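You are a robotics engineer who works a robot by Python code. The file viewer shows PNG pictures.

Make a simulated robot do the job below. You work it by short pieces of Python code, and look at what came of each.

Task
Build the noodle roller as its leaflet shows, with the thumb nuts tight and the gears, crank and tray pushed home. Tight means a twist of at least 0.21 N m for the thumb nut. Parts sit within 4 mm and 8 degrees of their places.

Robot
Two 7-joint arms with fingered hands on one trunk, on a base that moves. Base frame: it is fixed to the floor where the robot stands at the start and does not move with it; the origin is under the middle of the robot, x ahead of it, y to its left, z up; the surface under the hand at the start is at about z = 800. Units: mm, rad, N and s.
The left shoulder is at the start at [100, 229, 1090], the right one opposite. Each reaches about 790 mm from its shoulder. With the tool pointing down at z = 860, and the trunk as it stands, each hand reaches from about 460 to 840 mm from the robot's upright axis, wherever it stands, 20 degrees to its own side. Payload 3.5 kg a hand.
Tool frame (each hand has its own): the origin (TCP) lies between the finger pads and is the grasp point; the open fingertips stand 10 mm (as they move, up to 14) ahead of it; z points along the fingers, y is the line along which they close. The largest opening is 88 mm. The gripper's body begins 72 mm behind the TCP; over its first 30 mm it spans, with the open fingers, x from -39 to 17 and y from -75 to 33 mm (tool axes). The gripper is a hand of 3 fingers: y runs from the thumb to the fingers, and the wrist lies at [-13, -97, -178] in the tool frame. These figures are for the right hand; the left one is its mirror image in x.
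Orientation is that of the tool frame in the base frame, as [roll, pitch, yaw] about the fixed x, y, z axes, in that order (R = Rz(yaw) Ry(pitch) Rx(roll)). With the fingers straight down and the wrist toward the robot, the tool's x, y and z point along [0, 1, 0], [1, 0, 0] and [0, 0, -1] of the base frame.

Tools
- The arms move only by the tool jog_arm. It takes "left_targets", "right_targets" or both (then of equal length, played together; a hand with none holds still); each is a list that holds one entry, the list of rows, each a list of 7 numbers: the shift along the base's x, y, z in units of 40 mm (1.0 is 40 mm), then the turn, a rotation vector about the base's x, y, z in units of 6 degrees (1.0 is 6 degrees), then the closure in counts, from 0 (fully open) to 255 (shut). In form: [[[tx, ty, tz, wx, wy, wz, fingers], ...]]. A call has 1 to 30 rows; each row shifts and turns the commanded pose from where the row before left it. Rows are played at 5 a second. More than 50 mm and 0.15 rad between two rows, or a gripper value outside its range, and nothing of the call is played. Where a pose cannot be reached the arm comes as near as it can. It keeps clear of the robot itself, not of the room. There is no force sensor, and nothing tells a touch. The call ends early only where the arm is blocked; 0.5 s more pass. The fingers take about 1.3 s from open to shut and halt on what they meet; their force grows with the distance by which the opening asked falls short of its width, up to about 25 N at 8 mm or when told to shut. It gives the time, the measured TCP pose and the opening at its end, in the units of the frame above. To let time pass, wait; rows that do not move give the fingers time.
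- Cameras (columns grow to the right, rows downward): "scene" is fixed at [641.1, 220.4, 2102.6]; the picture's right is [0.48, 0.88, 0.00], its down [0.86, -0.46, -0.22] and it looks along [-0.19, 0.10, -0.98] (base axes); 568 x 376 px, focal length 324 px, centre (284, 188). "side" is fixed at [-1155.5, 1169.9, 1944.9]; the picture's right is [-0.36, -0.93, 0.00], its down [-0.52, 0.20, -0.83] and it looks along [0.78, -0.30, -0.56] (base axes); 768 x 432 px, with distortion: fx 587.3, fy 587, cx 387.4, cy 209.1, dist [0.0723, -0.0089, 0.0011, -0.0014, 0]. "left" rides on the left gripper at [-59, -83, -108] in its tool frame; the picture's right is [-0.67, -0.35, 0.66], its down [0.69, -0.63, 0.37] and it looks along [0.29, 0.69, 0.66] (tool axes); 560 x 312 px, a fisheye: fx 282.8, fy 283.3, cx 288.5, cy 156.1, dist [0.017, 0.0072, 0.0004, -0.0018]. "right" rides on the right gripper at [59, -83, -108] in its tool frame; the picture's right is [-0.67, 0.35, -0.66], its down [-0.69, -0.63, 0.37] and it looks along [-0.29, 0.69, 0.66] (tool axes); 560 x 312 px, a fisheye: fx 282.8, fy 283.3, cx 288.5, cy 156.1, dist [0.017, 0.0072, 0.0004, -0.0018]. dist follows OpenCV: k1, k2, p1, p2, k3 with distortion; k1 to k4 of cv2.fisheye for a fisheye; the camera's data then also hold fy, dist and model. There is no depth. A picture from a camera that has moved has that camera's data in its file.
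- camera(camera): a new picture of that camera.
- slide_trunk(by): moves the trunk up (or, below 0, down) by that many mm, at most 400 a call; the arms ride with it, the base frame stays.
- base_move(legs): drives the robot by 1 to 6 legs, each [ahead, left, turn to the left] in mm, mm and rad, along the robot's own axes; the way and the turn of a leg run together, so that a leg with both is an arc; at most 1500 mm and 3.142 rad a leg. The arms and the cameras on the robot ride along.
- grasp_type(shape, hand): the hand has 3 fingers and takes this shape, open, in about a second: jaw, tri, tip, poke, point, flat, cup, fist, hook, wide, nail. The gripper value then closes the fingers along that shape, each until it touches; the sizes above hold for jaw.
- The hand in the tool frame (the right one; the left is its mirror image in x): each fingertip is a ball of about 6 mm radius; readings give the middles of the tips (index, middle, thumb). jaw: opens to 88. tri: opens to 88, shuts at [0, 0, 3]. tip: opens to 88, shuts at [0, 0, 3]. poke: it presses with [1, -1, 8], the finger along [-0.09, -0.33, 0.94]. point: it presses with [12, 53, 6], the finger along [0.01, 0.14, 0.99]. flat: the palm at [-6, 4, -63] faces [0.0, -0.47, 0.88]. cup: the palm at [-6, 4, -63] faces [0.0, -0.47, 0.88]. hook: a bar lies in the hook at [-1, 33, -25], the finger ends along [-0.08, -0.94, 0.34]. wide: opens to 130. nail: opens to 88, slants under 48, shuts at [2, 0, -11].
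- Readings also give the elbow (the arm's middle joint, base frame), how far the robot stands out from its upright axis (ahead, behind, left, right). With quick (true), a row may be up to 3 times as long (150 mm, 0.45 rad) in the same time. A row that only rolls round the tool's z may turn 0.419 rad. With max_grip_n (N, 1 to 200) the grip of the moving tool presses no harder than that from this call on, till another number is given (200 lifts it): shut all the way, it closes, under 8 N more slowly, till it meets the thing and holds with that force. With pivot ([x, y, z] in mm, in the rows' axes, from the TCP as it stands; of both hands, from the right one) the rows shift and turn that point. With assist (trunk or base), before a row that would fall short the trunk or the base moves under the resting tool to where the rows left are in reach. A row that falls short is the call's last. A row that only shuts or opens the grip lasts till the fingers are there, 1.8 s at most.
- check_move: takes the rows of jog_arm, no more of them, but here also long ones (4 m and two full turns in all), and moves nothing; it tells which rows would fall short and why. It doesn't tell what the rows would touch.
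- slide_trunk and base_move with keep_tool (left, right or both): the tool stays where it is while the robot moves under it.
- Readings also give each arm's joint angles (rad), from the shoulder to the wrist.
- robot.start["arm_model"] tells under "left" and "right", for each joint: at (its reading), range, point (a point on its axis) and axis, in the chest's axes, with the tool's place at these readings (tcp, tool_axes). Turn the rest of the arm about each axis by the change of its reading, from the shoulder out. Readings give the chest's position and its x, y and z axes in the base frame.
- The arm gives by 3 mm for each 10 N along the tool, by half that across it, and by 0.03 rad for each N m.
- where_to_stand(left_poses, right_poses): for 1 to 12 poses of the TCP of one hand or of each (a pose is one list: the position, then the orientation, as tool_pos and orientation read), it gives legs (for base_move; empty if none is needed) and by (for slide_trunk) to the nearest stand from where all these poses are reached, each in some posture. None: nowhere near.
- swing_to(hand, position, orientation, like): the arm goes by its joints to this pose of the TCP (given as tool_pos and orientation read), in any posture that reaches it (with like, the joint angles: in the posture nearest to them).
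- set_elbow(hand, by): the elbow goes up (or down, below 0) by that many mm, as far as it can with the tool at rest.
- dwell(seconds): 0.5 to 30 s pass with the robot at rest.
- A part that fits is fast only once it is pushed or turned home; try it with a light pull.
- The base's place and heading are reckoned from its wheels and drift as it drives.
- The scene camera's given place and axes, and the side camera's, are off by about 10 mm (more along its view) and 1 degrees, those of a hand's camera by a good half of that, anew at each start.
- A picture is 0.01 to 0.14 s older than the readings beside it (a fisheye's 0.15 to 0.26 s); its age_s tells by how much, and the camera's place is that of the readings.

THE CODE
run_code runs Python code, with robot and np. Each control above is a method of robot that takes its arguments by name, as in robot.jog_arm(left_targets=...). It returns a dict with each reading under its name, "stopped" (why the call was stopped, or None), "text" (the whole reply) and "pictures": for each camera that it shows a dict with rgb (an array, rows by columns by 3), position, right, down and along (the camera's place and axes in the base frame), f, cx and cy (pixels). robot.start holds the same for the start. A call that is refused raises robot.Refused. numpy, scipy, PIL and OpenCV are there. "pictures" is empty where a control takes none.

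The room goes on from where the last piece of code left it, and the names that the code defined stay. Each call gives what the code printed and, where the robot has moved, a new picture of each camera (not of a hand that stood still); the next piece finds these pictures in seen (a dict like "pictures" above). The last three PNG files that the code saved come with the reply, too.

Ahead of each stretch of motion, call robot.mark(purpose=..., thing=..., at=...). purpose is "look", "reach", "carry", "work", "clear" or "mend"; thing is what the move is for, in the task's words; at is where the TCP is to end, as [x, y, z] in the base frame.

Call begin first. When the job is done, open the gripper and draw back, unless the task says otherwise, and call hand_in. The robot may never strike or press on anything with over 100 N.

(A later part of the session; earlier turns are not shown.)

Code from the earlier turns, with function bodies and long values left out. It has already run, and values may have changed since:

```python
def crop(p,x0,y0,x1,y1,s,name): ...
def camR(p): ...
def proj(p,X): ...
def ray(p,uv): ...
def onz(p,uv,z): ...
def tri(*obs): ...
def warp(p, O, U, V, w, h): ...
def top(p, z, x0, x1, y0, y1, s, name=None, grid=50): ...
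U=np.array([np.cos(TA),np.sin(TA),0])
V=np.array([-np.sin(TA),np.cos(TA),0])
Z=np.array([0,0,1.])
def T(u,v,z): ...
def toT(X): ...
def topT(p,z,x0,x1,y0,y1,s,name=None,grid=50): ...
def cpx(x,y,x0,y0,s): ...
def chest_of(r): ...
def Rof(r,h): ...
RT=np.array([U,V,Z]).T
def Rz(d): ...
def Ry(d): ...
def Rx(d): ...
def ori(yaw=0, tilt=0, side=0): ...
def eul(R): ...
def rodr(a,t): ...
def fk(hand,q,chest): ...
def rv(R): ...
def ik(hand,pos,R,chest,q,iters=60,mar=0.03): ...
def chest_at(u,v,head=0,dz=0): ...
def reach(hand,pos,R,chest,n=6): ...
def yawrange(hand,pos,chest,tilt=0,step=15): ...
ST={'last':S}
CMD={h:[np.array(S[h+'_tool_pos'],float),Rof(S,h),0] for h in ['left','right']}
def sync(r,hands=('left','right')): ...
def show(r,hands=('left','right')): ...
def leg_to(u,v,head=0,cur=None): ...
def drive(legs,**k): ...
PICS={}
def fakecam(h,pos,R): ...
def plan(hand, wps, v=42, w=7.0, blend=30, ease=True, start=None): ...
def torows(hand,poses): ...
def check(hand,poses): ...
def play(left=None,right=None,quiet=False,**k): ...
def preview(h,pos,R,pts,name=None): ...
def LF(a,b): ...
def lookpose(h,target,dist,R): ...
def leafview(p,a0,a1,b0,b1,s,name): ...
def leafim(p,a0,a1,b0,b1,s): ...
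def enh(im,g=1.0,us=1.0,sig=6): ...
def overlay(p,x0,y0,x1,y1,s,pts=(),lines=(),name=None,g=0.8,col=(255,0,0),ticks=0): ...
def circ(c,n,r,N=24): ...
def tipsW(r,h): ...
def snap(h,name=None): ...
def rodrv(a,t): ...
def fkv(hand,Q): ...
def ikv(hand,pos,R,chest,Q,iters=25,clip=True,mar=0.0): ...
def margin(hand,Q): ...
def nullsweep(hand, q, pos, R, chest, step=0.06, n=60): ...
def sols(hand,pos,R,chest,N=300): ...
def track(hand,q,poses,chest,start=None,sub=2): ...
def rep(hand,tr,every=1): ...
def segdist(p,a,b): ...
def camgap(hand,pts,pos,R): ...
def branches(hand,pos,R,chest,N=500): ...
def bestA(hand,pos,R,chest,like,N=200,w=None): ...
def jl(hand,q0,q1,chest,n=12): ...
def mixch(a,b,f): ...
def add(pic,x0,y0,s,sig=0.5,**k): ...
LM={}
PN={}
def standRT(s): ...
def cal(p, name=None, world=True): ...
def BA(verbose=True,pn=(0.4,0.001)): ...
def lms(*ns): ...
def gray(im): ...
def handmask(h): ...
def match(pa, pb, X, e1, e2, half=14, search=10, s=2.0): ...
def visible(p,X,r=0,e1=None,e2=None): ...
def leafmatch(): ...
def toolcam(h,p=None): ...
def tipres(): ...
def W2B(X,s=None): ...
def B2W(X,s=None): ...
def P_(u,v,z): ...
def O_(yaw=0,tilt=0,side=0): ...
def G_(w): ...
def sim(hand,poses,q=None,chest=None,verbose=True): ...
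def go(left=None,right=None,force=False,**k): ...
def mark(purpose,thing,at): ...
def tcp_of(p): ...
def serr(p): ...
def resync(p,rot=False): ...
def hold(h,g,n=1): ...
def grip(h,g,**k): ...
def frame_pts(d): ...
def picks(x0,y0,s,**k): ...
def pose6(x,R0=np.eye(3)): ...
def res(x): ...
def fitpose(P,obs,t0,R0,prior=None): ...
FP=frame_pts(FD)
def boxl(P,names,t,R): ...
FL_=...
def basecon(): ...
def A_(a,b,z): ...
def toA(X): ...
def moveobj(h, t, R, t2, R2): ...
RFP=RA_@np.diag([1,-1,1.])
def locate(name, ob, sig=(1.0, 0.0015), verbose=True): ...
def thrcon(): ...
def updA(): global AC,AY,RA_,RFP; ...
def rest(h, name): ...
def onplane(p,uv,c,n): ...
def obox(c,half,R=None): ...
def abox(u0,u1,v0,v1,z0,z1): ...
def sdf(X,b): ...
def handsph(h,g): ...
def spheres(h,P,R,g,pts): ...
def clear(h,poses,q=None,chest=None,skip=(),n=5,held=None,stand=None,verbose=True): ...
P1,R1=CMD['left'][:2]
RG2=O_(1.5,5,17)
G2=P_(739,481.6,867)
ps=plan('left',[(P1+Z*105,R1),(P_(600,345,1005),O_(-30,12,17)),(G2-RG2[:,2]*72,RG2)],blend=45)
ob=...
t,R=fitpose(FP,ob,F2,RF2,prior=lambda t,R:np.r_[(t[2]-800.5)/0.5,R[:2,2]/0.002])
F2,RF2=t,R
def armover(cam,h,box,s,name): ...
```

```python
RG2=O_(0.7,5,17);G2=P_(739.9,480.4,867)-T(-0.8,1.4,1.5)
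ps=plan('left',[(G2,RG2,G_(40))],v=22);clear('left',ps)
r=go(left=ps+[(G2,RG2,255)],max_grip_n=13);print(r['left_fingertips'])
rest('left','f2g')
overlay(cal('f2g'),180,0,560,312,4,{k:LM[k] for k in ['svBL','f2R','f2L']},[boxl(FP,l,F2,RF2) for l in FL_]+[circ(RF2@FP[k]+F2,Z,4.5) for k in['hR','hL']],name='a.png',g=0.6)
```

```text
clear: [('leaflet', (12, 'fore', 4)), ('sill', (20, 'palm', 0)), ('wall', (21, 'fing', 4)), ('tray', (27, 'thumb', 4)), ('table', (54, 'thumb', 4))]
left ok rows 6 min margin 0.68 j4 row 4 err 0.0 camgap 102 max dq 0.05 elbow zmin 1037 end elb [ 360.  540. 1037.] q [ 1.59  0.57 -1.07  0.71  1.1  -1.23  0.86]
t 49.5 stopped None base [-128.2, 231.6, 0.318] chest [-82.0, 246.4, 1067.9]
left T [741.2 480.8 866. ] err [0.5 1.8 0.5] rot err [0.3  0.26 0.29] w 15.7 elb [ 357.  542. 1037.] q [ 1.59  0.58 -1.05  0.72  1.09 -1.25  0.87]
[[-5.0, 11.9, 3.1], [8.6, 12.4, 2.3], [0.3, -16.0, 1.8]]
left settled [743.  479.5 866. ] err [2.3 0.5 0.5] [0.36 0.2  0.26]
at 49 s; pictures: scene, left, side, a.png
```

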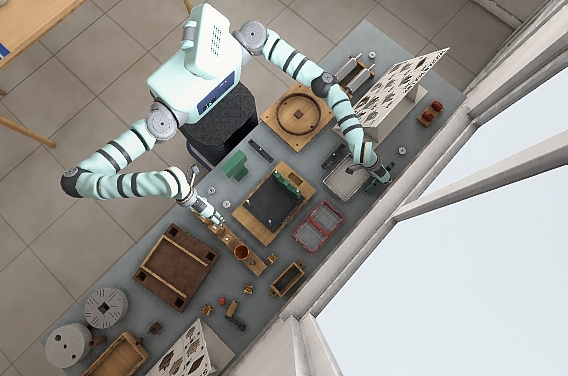

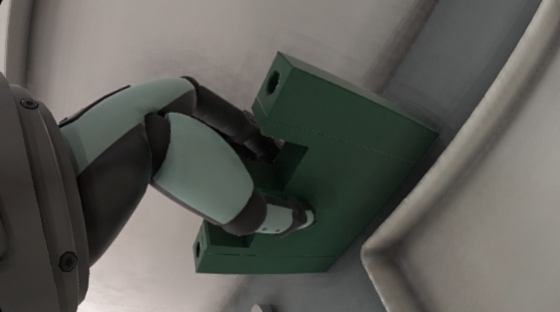

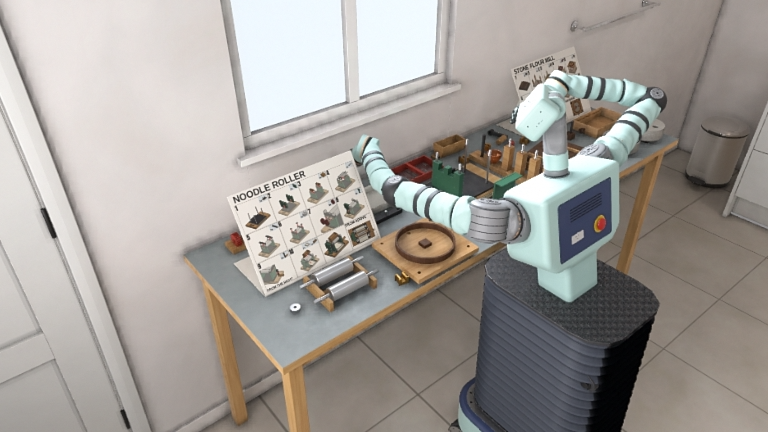

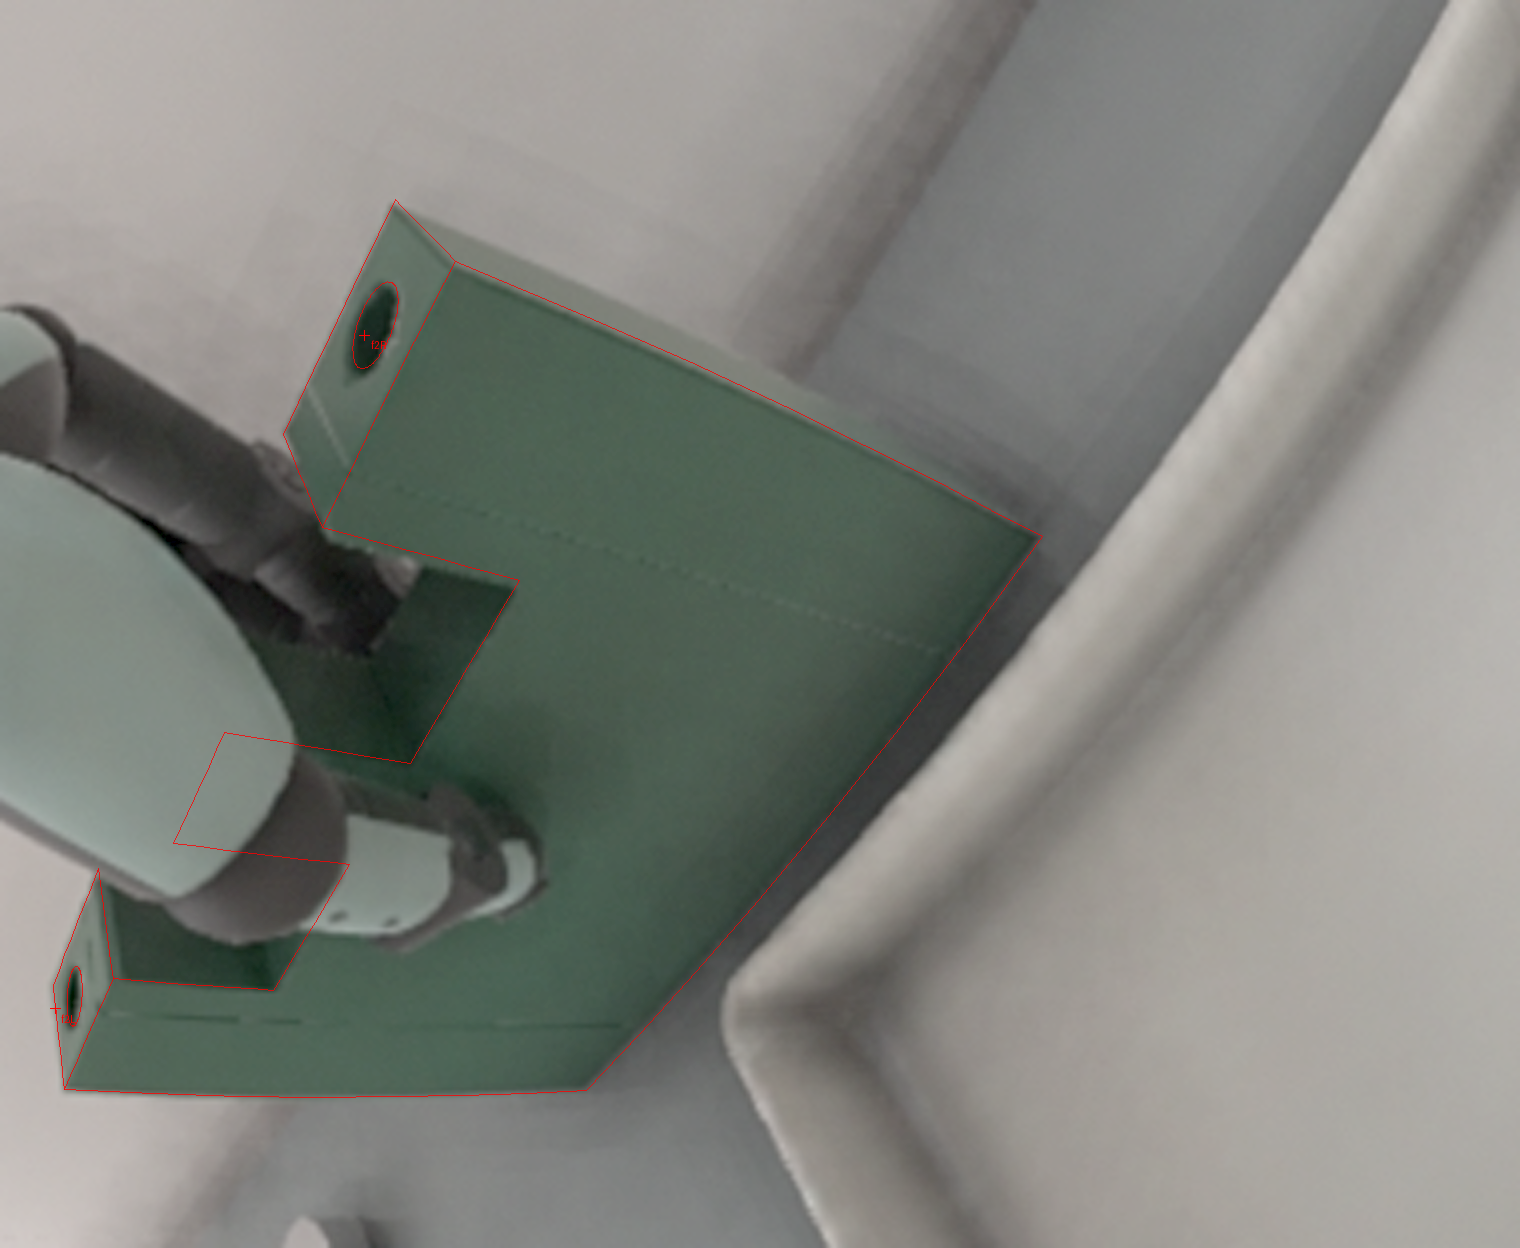

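```python
def heldpts(h,X):
    Rs,ts=standRT(ST['stand']);return (np.array(X)-B2W(CMD[h][0]))@(Rs@CMD[h][1])
HP=heldpts('left',[RF2@FP[k]+F2 for k in FP]+[RF2@np.array([x,0,0])+F2 for x in(-30,0,30)])
t2,R2=A_(0,-74.5,982),RFP
P1,R1=moveobj('left',F2,RF2,t2,R2);G,R=CMD['left'][:2]
mark('carry','second side frame',P1-Z*150)
ps=plan('left',[(G+Z*55-V*12,R),(P_(660,350,1020),Rz(-25)@R),(P_(570,215,1068),Rz(-60)@R),(P1,R1)],v=36,w=6,blend=40)
clear('left',ps[1:],held=HP,n=7);r=go(left=ps);print(r['left_fingertips'])
rest('left','f2h');snap('right','f2hR')
rods=[[LM['b'+k],LM['r'+k]] for k in('FR','BR')]
overlay(cal('f2h'),180,0,560,312,4,{k:LM[k] for k in ['wFL','pFL','rFL','rBL','rFR','rBR','n1','wFR','wBR']},[boxl(FP,l,t2,R2) for l in FL_]+rods,name='a.png',g=0.7)
overlay(cal('f2hR'),0,0,320,220,5,{k:LM[k] for k in ['wFL','pFL','rFR','rBR','n1','wFR','wBR']},[boxl(FP,l,t2,R2) for l in FL_+[['bFR','bBR','bBL','tBL','tBR','bBR']]],name='b.png',g=0.7)
```

```text
clear: [('rod-54-74', (15, 'held', 17)), ('rod54-74', (15, 'held', 17)), ('sill', (22, 'knuck', 1)), ('rod5474', (24, 'held', 9)), ('tray', (29, 'held', 0)), ('wall', (33, 'knuck', 0)), ('leaflet', (34, 'fore', 0))]
left ok rows 19 min margin 0.59 j2 row 18 err 0.1 camgap 97 max dq 0.13 elbow zmin 1045 end elb [ 353.  406. 1096.] q [ 1.87  0.19 -0.79  1.12  1.75 -1.46  0.03]
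t 54.4 stopped None base [-128.2, 231.6, 0.318] chest [-82.0, 244.9, 1069.1]
left T [ 491.8   50.2 1046.6] err [-1.2 -1.2 -0.1] rot err [ 0.25 -0.1   0.35] w 14.2 elb [ 349.  411. 1096.] q [ 1.87  0.2  -0.81  1.15  1.74 -1.45  0.05]
[[-5.6, 11.9, 2.5], [8.9, 13.7, 4.1], [1.3, -15.5, 2.0]]
left settled [ 492.1   50.6 1047.4] err [-0.9 -0.7  0.7] [ 0.07 -0.19  0.36]
at 54 s; pictures: scene, left, side, a.png, b.png
```

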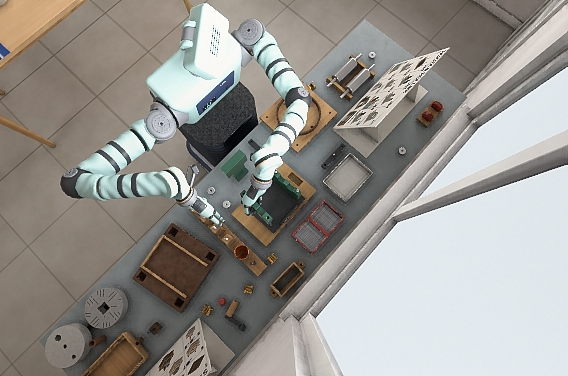

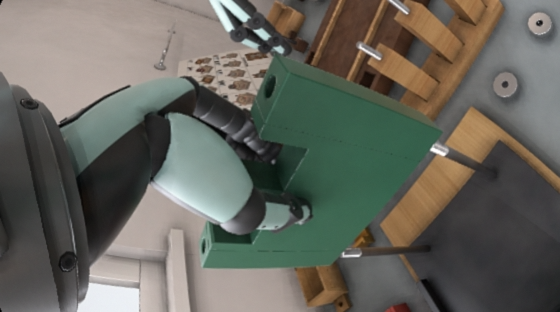

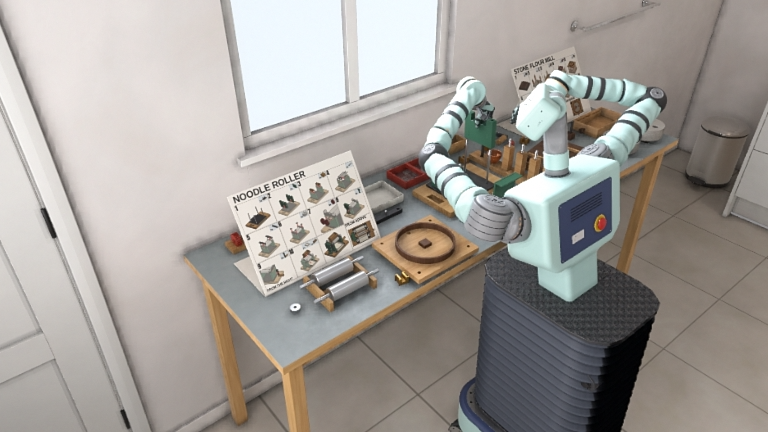

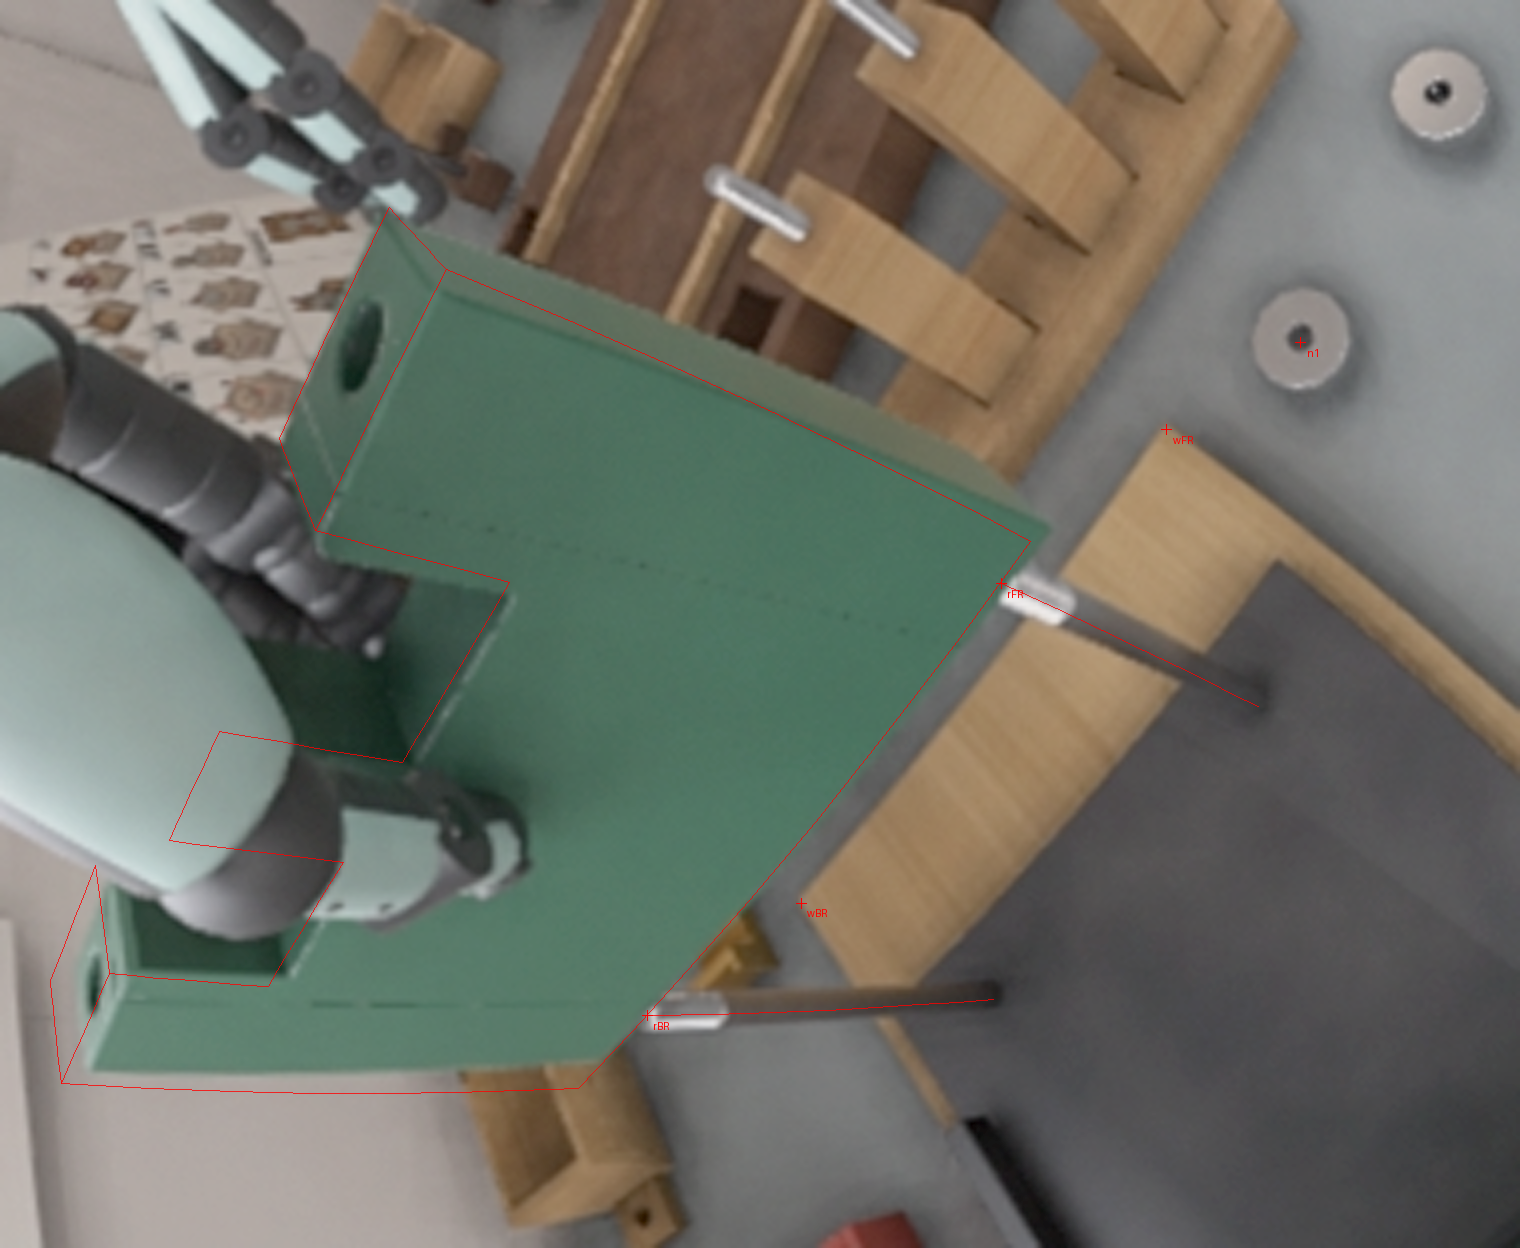

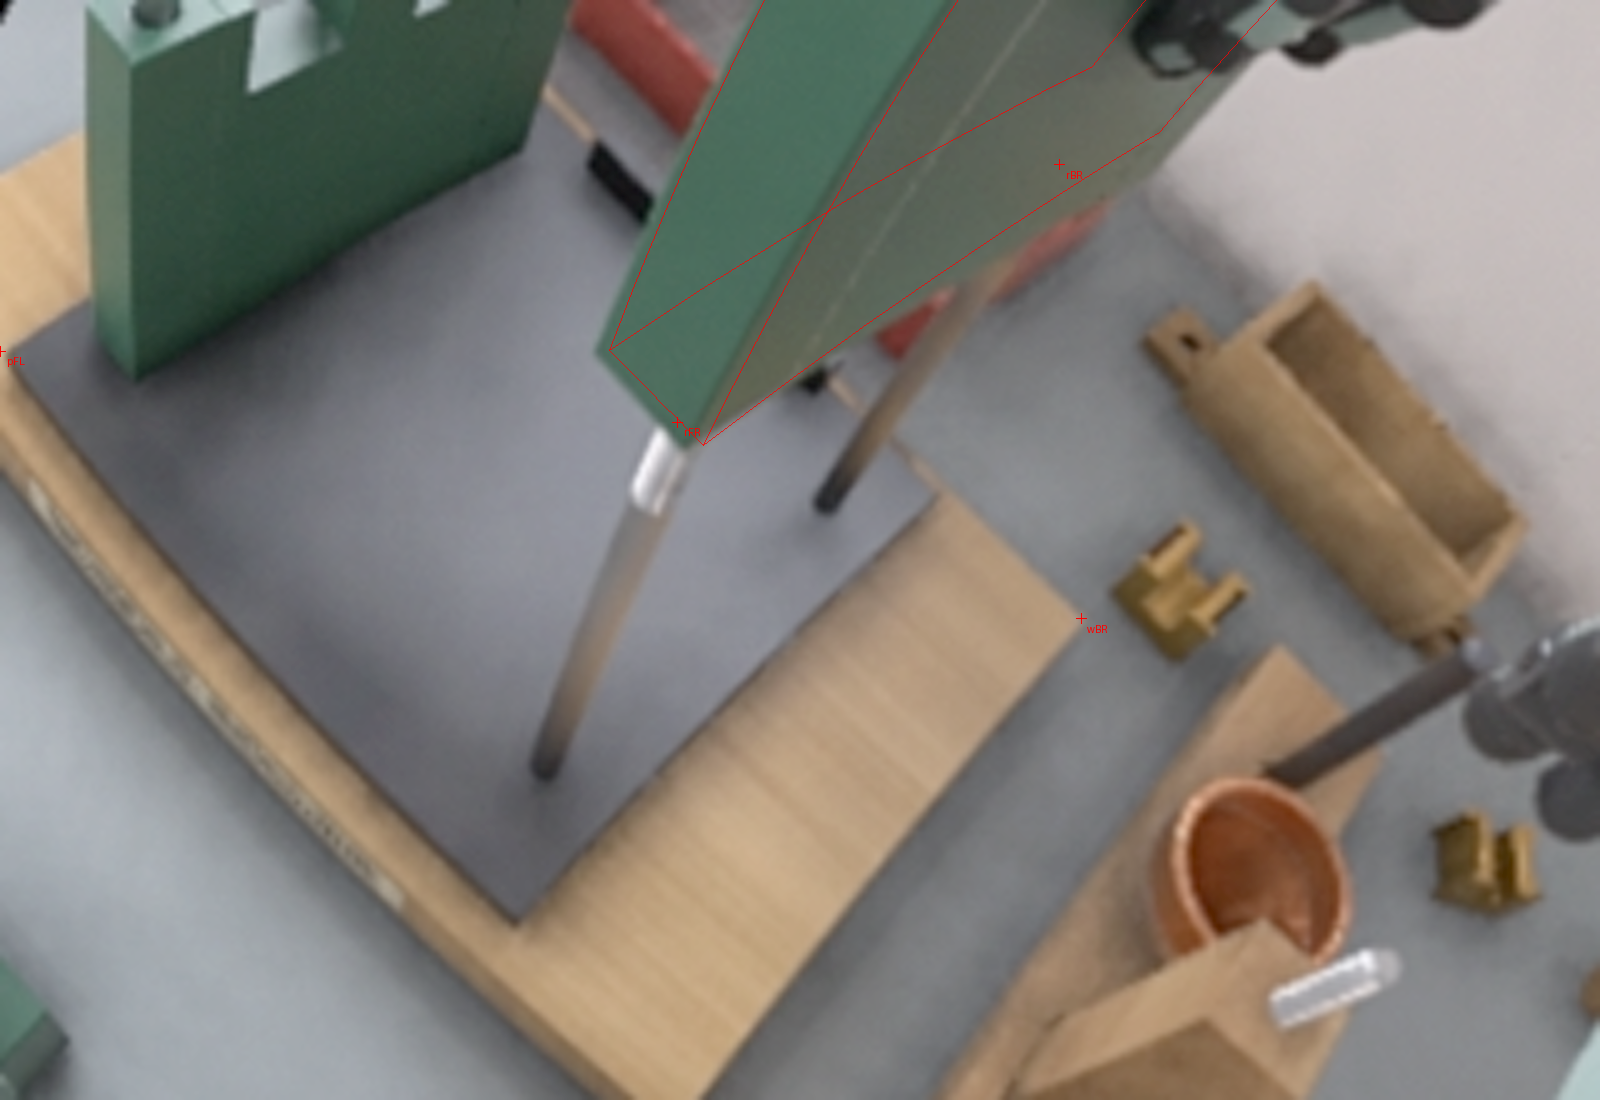

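```python
for k in ['rFL','rBR','eFL','eFR','eBR','pFL','pBL','wFL','wBR','kFL','kBR','bFL']: print(k,toA(LM[k]).round(1))
BM={}
for f,sa in(('F',-1),('B',1)):
    for e,sb in(('L',1),('R',-1)):
        BM['r'+f+e]=[54.1*sa,74.5*sb,966.7];BM['e'+f+e]=[54.1*sa,74.5*sb,947.3];BM['b'+f+e]=[54.1*sa,74.5*sb,832];BM['p'+f+e]=[84.2*sa,94.6*sb,832]
for k in['wFL','wBL','wFR','wBR','kFL','kBL','kFR','kBR']: BM[k]=toA(LM[k])
def BW(k): return A_(*BM[k])
def locA(name,ob,sig=(1.5,0.002)): locate(name,{tuple(BW(k)):v for k,v in ob.items()},sig)
locA('f2h',picks(180,0,4,wFR=(1167,425),wBR=(800,901),eFR=(1058,604),eBR=(715,1011),bFR=(1255,697),bBR=(993,994),pFR=(1281,561)))
locA('f2hR',picks(0,0,5,wBR=(1084,621),eFR=(651,497),bFR=(545,772),bBR=(826,509),pFR=(517,920),pBR=(940,494),pFL=(8,360)))
ob={'f2h':picks(180,0,4,tFR=(439,287),tBR=(382,220),hR=(360,346),tiFR=(322,552),soFR=(519,595),siFR=(411,768),bFR=(1050,527),bFL=(598,1059),tFL=(90,1070),soFL=(291,975),tiFL=(134,968))}
t,R=fitpose(FP,ob,t2,R2);print({k:toA(R@FP[k]+t).round(1) for k in['hbR','hbL','hR','hL']})
ob['f2hR']=picks(0,0,5,bFR=(596,351),bBR=(689,451))
t,R=fitpose(FP,ob,t2,R2);print({k:toA(R@FP[k]+t).round(1) for k in['hbR','hbL','hR','hL']})
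```

```text
rFL [-54.2  74.5 966.7]
rBR [ 54.2 -74.6 966.7]
eFL [-54.2  74.5 947.3]
Traceback (most recent call last):
  File "code53", line 2, in <module>
    for k in ['rFL','rBR','eFL','eFR','eBR','pFL','pBL','wFL','wBR','kFL','kBR','bFL']: print(k,toA(LM[k]).round(1))
                                                                                                    ~~^^^
KeyError: 'eFR'
at 54 s; pictures: none, as the robot has not moved
```

```python
for k in ['pFL','pBL','wFL','wBR','kFL','kBR','bFL']: print(k,toA(LM[k]).round(1))
BM={}
for f,sa in(('F',-1),('B',1)):
    for e,sb in(('L',1),('R',-1)):
        BM['r'+f+e]=[54.2*sa,74.5*sb,966.7];BM['e'+f+e]=[54.2*sa,74.5*sb,947.3];BM['b'+f+e]=[54.2*sa,74.5*sb,832];BM['p'+f+e]=[84.2*sa,94.6*sb,832]
for k in['wFL','wBL','wFR','wBR','kFL','kBL','kFR','kBR']: BM[k]=toA(LM[k])
def BW(k): return A_(*BM[k])
def locA(name,ob,sig=(1.5,0.002)): locate(name,{tuple(BW(k)):v for k,v in ob.items()},sig)
locA('f2h',picks(180,0,4,wFR=(1167,425),wBR=(800,901),eFR=(1058,604),eBR=(715,1011),bFR=(1255,697),bBR=(993,994),pFR=(1281,561)))
locA('f2hR',picks(0,0,5,wBR=(1084,621),eFR=(651,497),bFR=(545,772),bBR=(826,509),pFR=(517,920),pBR=(940,494),pFL=(8,360)))
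ob={'f2h':picks(180,0,4,tFR=(439,287),tBR=(382,220),hR=(360,346),tiFR=(322,552),soFR=(519,595),siFR=(411,768),bFR=(1050,527),bFL=(598,1059),tFL=(90,1070),soFL=(291,975),tiFL=(134,968))}
t,R=fitpose(FP,ob,t2,R2);print({k:toA(R@FP[k]+t).round(1) for k in['hbR','hbL','hR','hL']})
ob['f2hR']=picks(0,0,5,bFR=(596,351),bBR=(689,451))
t,R=fitpose(FP,ob,t2,R2);print({k:toA(R@FP[k]+t).round(1) for k in['hbR','hbL','hR','hL']})
```

```text
pFL [-84.9  94.7 832.1]
pBL [ 83.   94.6 832.1]
wFL [-95.4 150.5 825.5]
wBR [  94.2 -149.1  825.5]
kFL [-31.5 140.9 825.5]
kBR [ 29.5 114.4 825.5]
bFL [-54.2  74.5 832.1]
locate f2h [ 0.9  0.  -0.4] [-0.1  -0.02 -0.03] rms px 0.6
locate f2hR [-0.2  0.7  1. ] [-0.1  -0.1   0.05] rms px 0.51
rms 0.66 max 1.39 t [491.4  51.2 979.5] sd [0.3 0.3 0.2] [0.21 0.1  0.18]
[[ 0.998 -0.034  0.049]
 [-0.035 -0.999  0.008]
 [-0.049  0.01   0.999]]
{'hbR': array([-56.7, -72.8, 982.2]), 'hbL': array([ 50.7, -78. , 976.9]), 'hR': array([ -51.9,  -72. , 1081. ]), 'hL': array([  55.6,  -77.3, 1075.8])}
rms 0.66 max 1.40 t [491.6  51.  979.5] sd [0.2 0.2 0.2] [0.21 0.09 0.15]
[[ 0.998 -0.032  0.048]
 [-0.033 -0.999  0.008]
 [-0.047  0.01   0.999]]
{'hbR': array([-56.5, -73.1, 982. ]), 'hbL': array([ 51. , -78.1, 976.9]), 'hR': array([ -51.8,  -72.3, 1080.9]), 'hL': array([  55.7,  -77.3, 1075.8])}
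at 54 s; pictures: none, as the robot has not moved
```

```python
t2,R2=A_(0,-74.5,970.5),RFP
P1,R1=moveobj('left',t,R,t2,R2)
r=go(left=plan('left',[(P1,R1)],v=4,w=1.5));print(r['left_fingertips'])
rest('left','f2i');snap('right','f2iR');PN['f2iR']=PN['f2hR']
rods=[[BW('b'+k),BW('r'+k)] for k in('FR','BR')]
overlay(cal('f2i'),180,0,560,312,4,{k:BW(k) for k in ['wFR','wBR','pFR','eFR','eBR']},[boxl(FP,l,t2,R2) for l in FL_],name='a.png',g=0.7)
overlay(cal('f2iR'),80,0,280,160,7,{k:BW(k) for k in ['eFR','wBR']},[boxl(FP,l,t2,R2) for l in FL_+[['bFR','bBR','bBL','tBL','tBR','bBR']]],name='b.png',g=0.7)
```

```text
left ok rows 4 min margin 0.60 j2 row 0 err 0.0 camgap 97 max dq 0.03 elbow zmin 1093 end elb [ 355.  411. 1093.] q [ 1.85  0.21 -0.84  1.2   1.66 -1.42  0.11]
t 55.6 stopped None base [-128.2, 231.6, 0.318] chest [-82.0, 245.0, 1069.0]
left T [ 491.7   51.4 1038. ] err [-0.8 -0.5  0.3] rot err [ 0.18 -0.11  0.16] w 13.7 elb [ 352.  414. 1098.] q [ 1.86  0.21 -0.84  1.22  1.66 -1.43  0.13]
[[-5.6, 11.9, 2.5], [9.7, 11.8, 3.5], [-0.4, -15.5, 3.0]]
left settled [ 492.2   53.  1038.6] err [-0.3  1.1  0.9] [ 0.05 -0.2   0.13]
at 56 s; pictures: scene, left, side, a.png, b.png
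```

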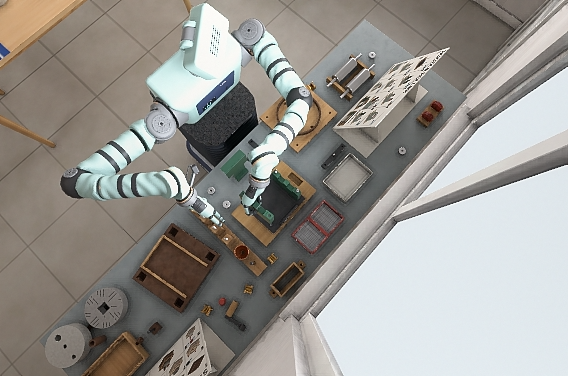

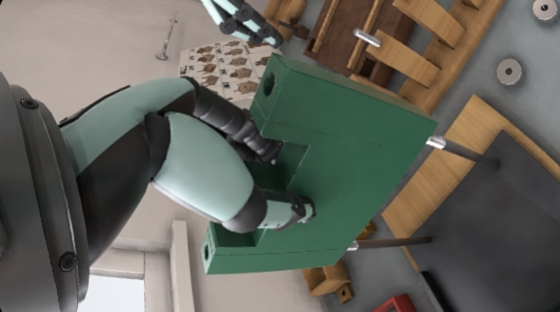

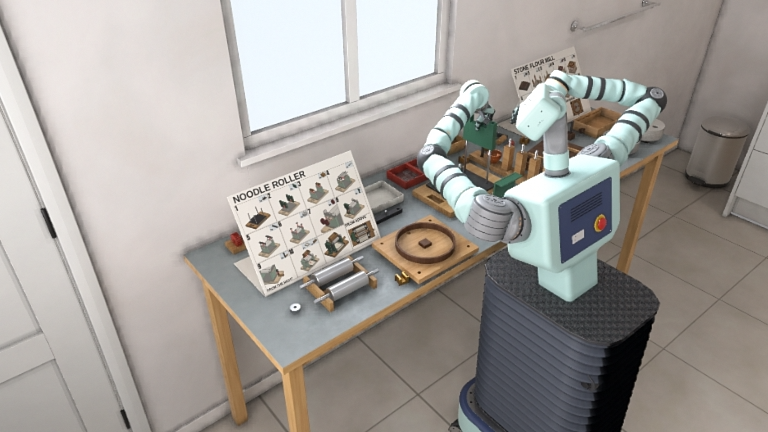

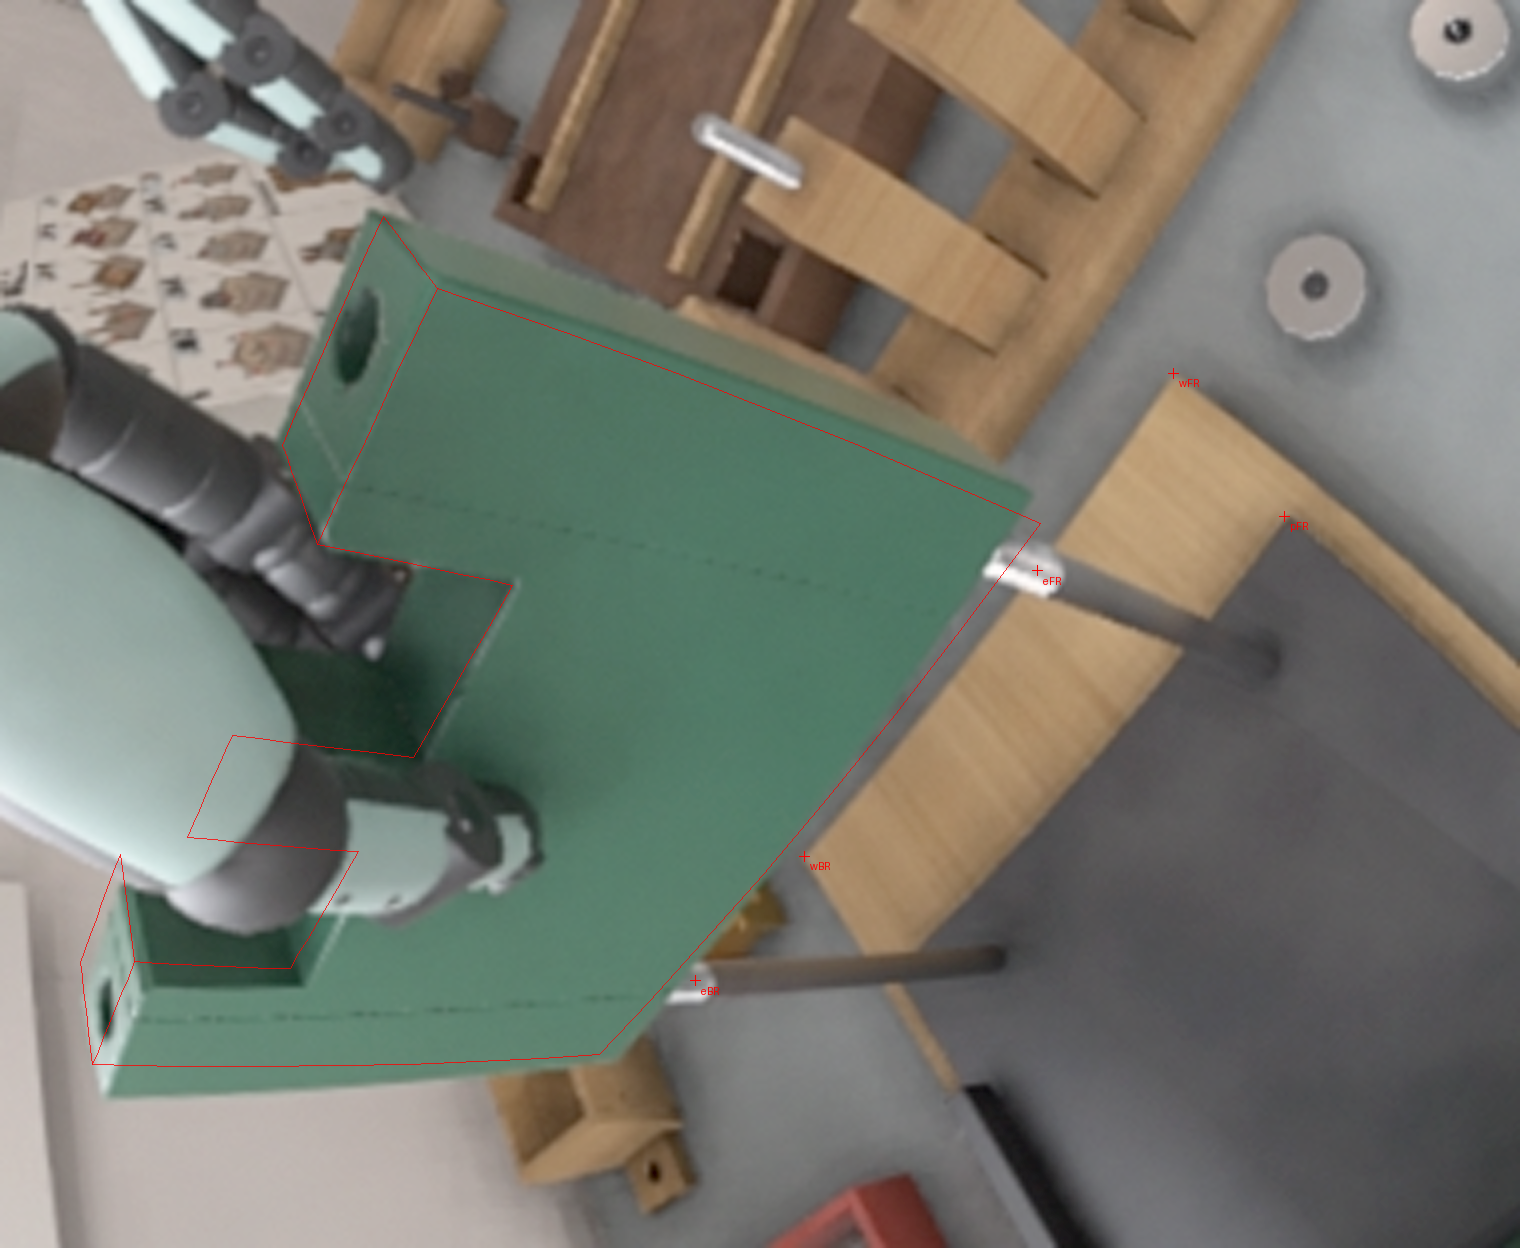

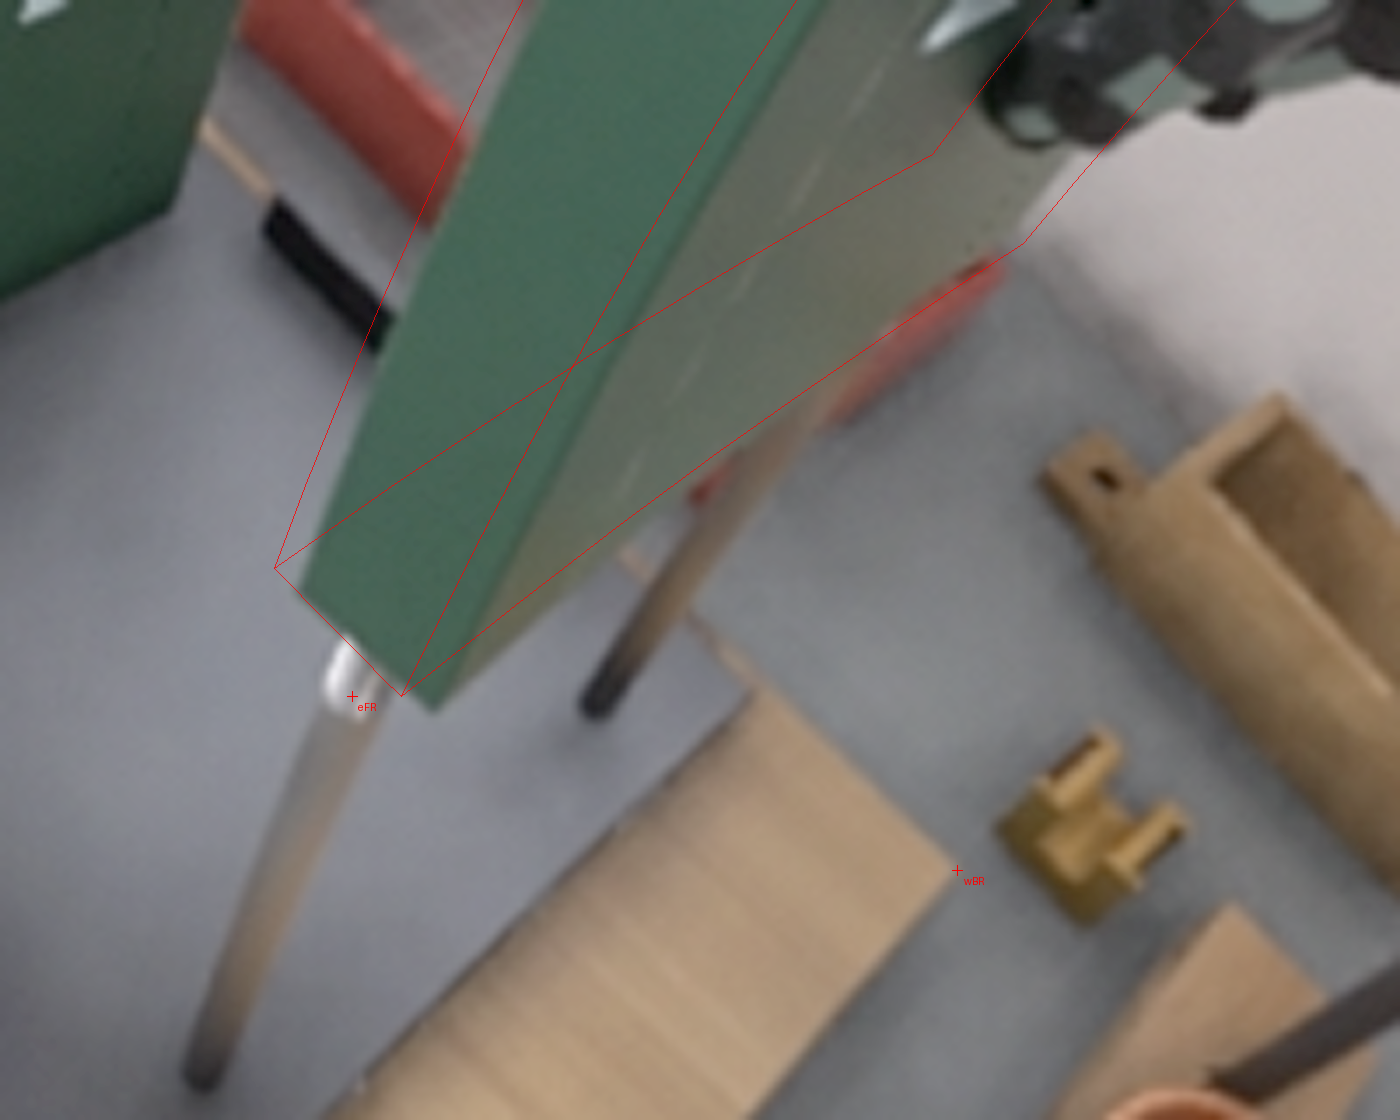

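```python
locA('f2i',picks(180,0,4,wFR=(1174,376),wBR=(804,857),eFR=(1044,574),eBR=(702,981),bFR=(1263,657),bBR=(997,957),pFR=(1285,516)))
ob={'f2i':picks(180,0,4,tFR=(432,274),tBR=(371,208),hR=(356,335),tiFR=(322,542),soFR=(521,581),siFR=(428,759),bFR=(1034,494),bFL=(617,1062),tFL=(105,1097),soFL=(304,987),tiFL=(148,985)),'f2iR':picks(80,0,7,bFR=(299,593),bBR=(434,715))}
t,R=fitpose(FP,ob,t2,R2);print({k:toA(R@FP[k]+t).round(1) for k in['hbR','hbL','hR','hL']})
a=snap('left');print(np.abs(a['rgb'].astype(int)-PICS['f2i']['rgb']).mean())
```

```text
locate f2i [ 0.  -0.3  2.2] [-0.16 -0.06  0.06] rms px 0.56
rms 0.62 max 1.41 t [492.6  51.7 972.4] sd [0.2 0.2 0.2] [0.21 0.1  0.16]
[[ 0.997  0.071  0.011]
 [ 0.071 -0.997  0.031]
 [-0.013  0.03   0.999]]
{'hbR': array([-55.5, -78. , 973.1]), 'hbL': array([ 52. , -71.8, 971.7]), 'hR': array([ -54.4,  -74.9, 1072.1]), 'hL': array([  53.1,  -68.8, 1070.6])}
1.6528292887667888
at 56 s; pictures: none, as the robot has not moved
```

```python
P1,R1=moveobj('left',t,R,t2,R2)
r=go(left=plan('left',[(P1,R1)],v=3,w=1.2));print(r['left_fingertips'])
rest('left','f2j');snap('right','f2jR');PN['f2jR']=PN['f2hR']
overlay(cal('f2j'),180,0,560,312,4,{k:BW(k) for k in ['wFR','wBR','pFR','eFR','eBR']},[boxl(FP,l,t2,R2) for l in FL_],name='a.png',g=0.7)
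overlay(cal('f2jR'),80,0,280,160,7,{k:BW(k) for k in ['eFR','wBR']},[boxl(FP,l,t2,R2) for l in FL_+[['bFR','bBR','bBL','tBL','tBR','bBR']]],name='b.png',g=0.7)
```

```text
left ok rows 5 min margin 0.59 j2 row 4 err 0.0 camgap 97 max dq 0.03 elbow zmin 1093 end elb [ 353.  405. 1095.] q [ 1.86  0.19 -0.83  1.16  1.7  -1.44  0.02]
t 56.8 stopped None base [-128.2, 231.6, 0.318] chest [-82.0, 244.8, 1069.0]
left T [ 493.3   50.  1036.7] err [-0.2 -0.3  1. ] rot err [0.14 0.03 0.35] w 13.7 elb [ 351.  410. 1095.] q [ 1.87  0.19 -0.84  1.17  1.7  -1.45  0.04]
[[-5.6, 11.9, 2.5], [9.7, 11.8, 3.5], [-0.4, -15.5, 3.0]]
left settled [ 493.9   52.4 1034.4] err [ 0.5  2.1 -1.4] [ 0.15 -0.14  0.3 ]
at 57 s; pictures: scene, left, side, a.png, b.png
```

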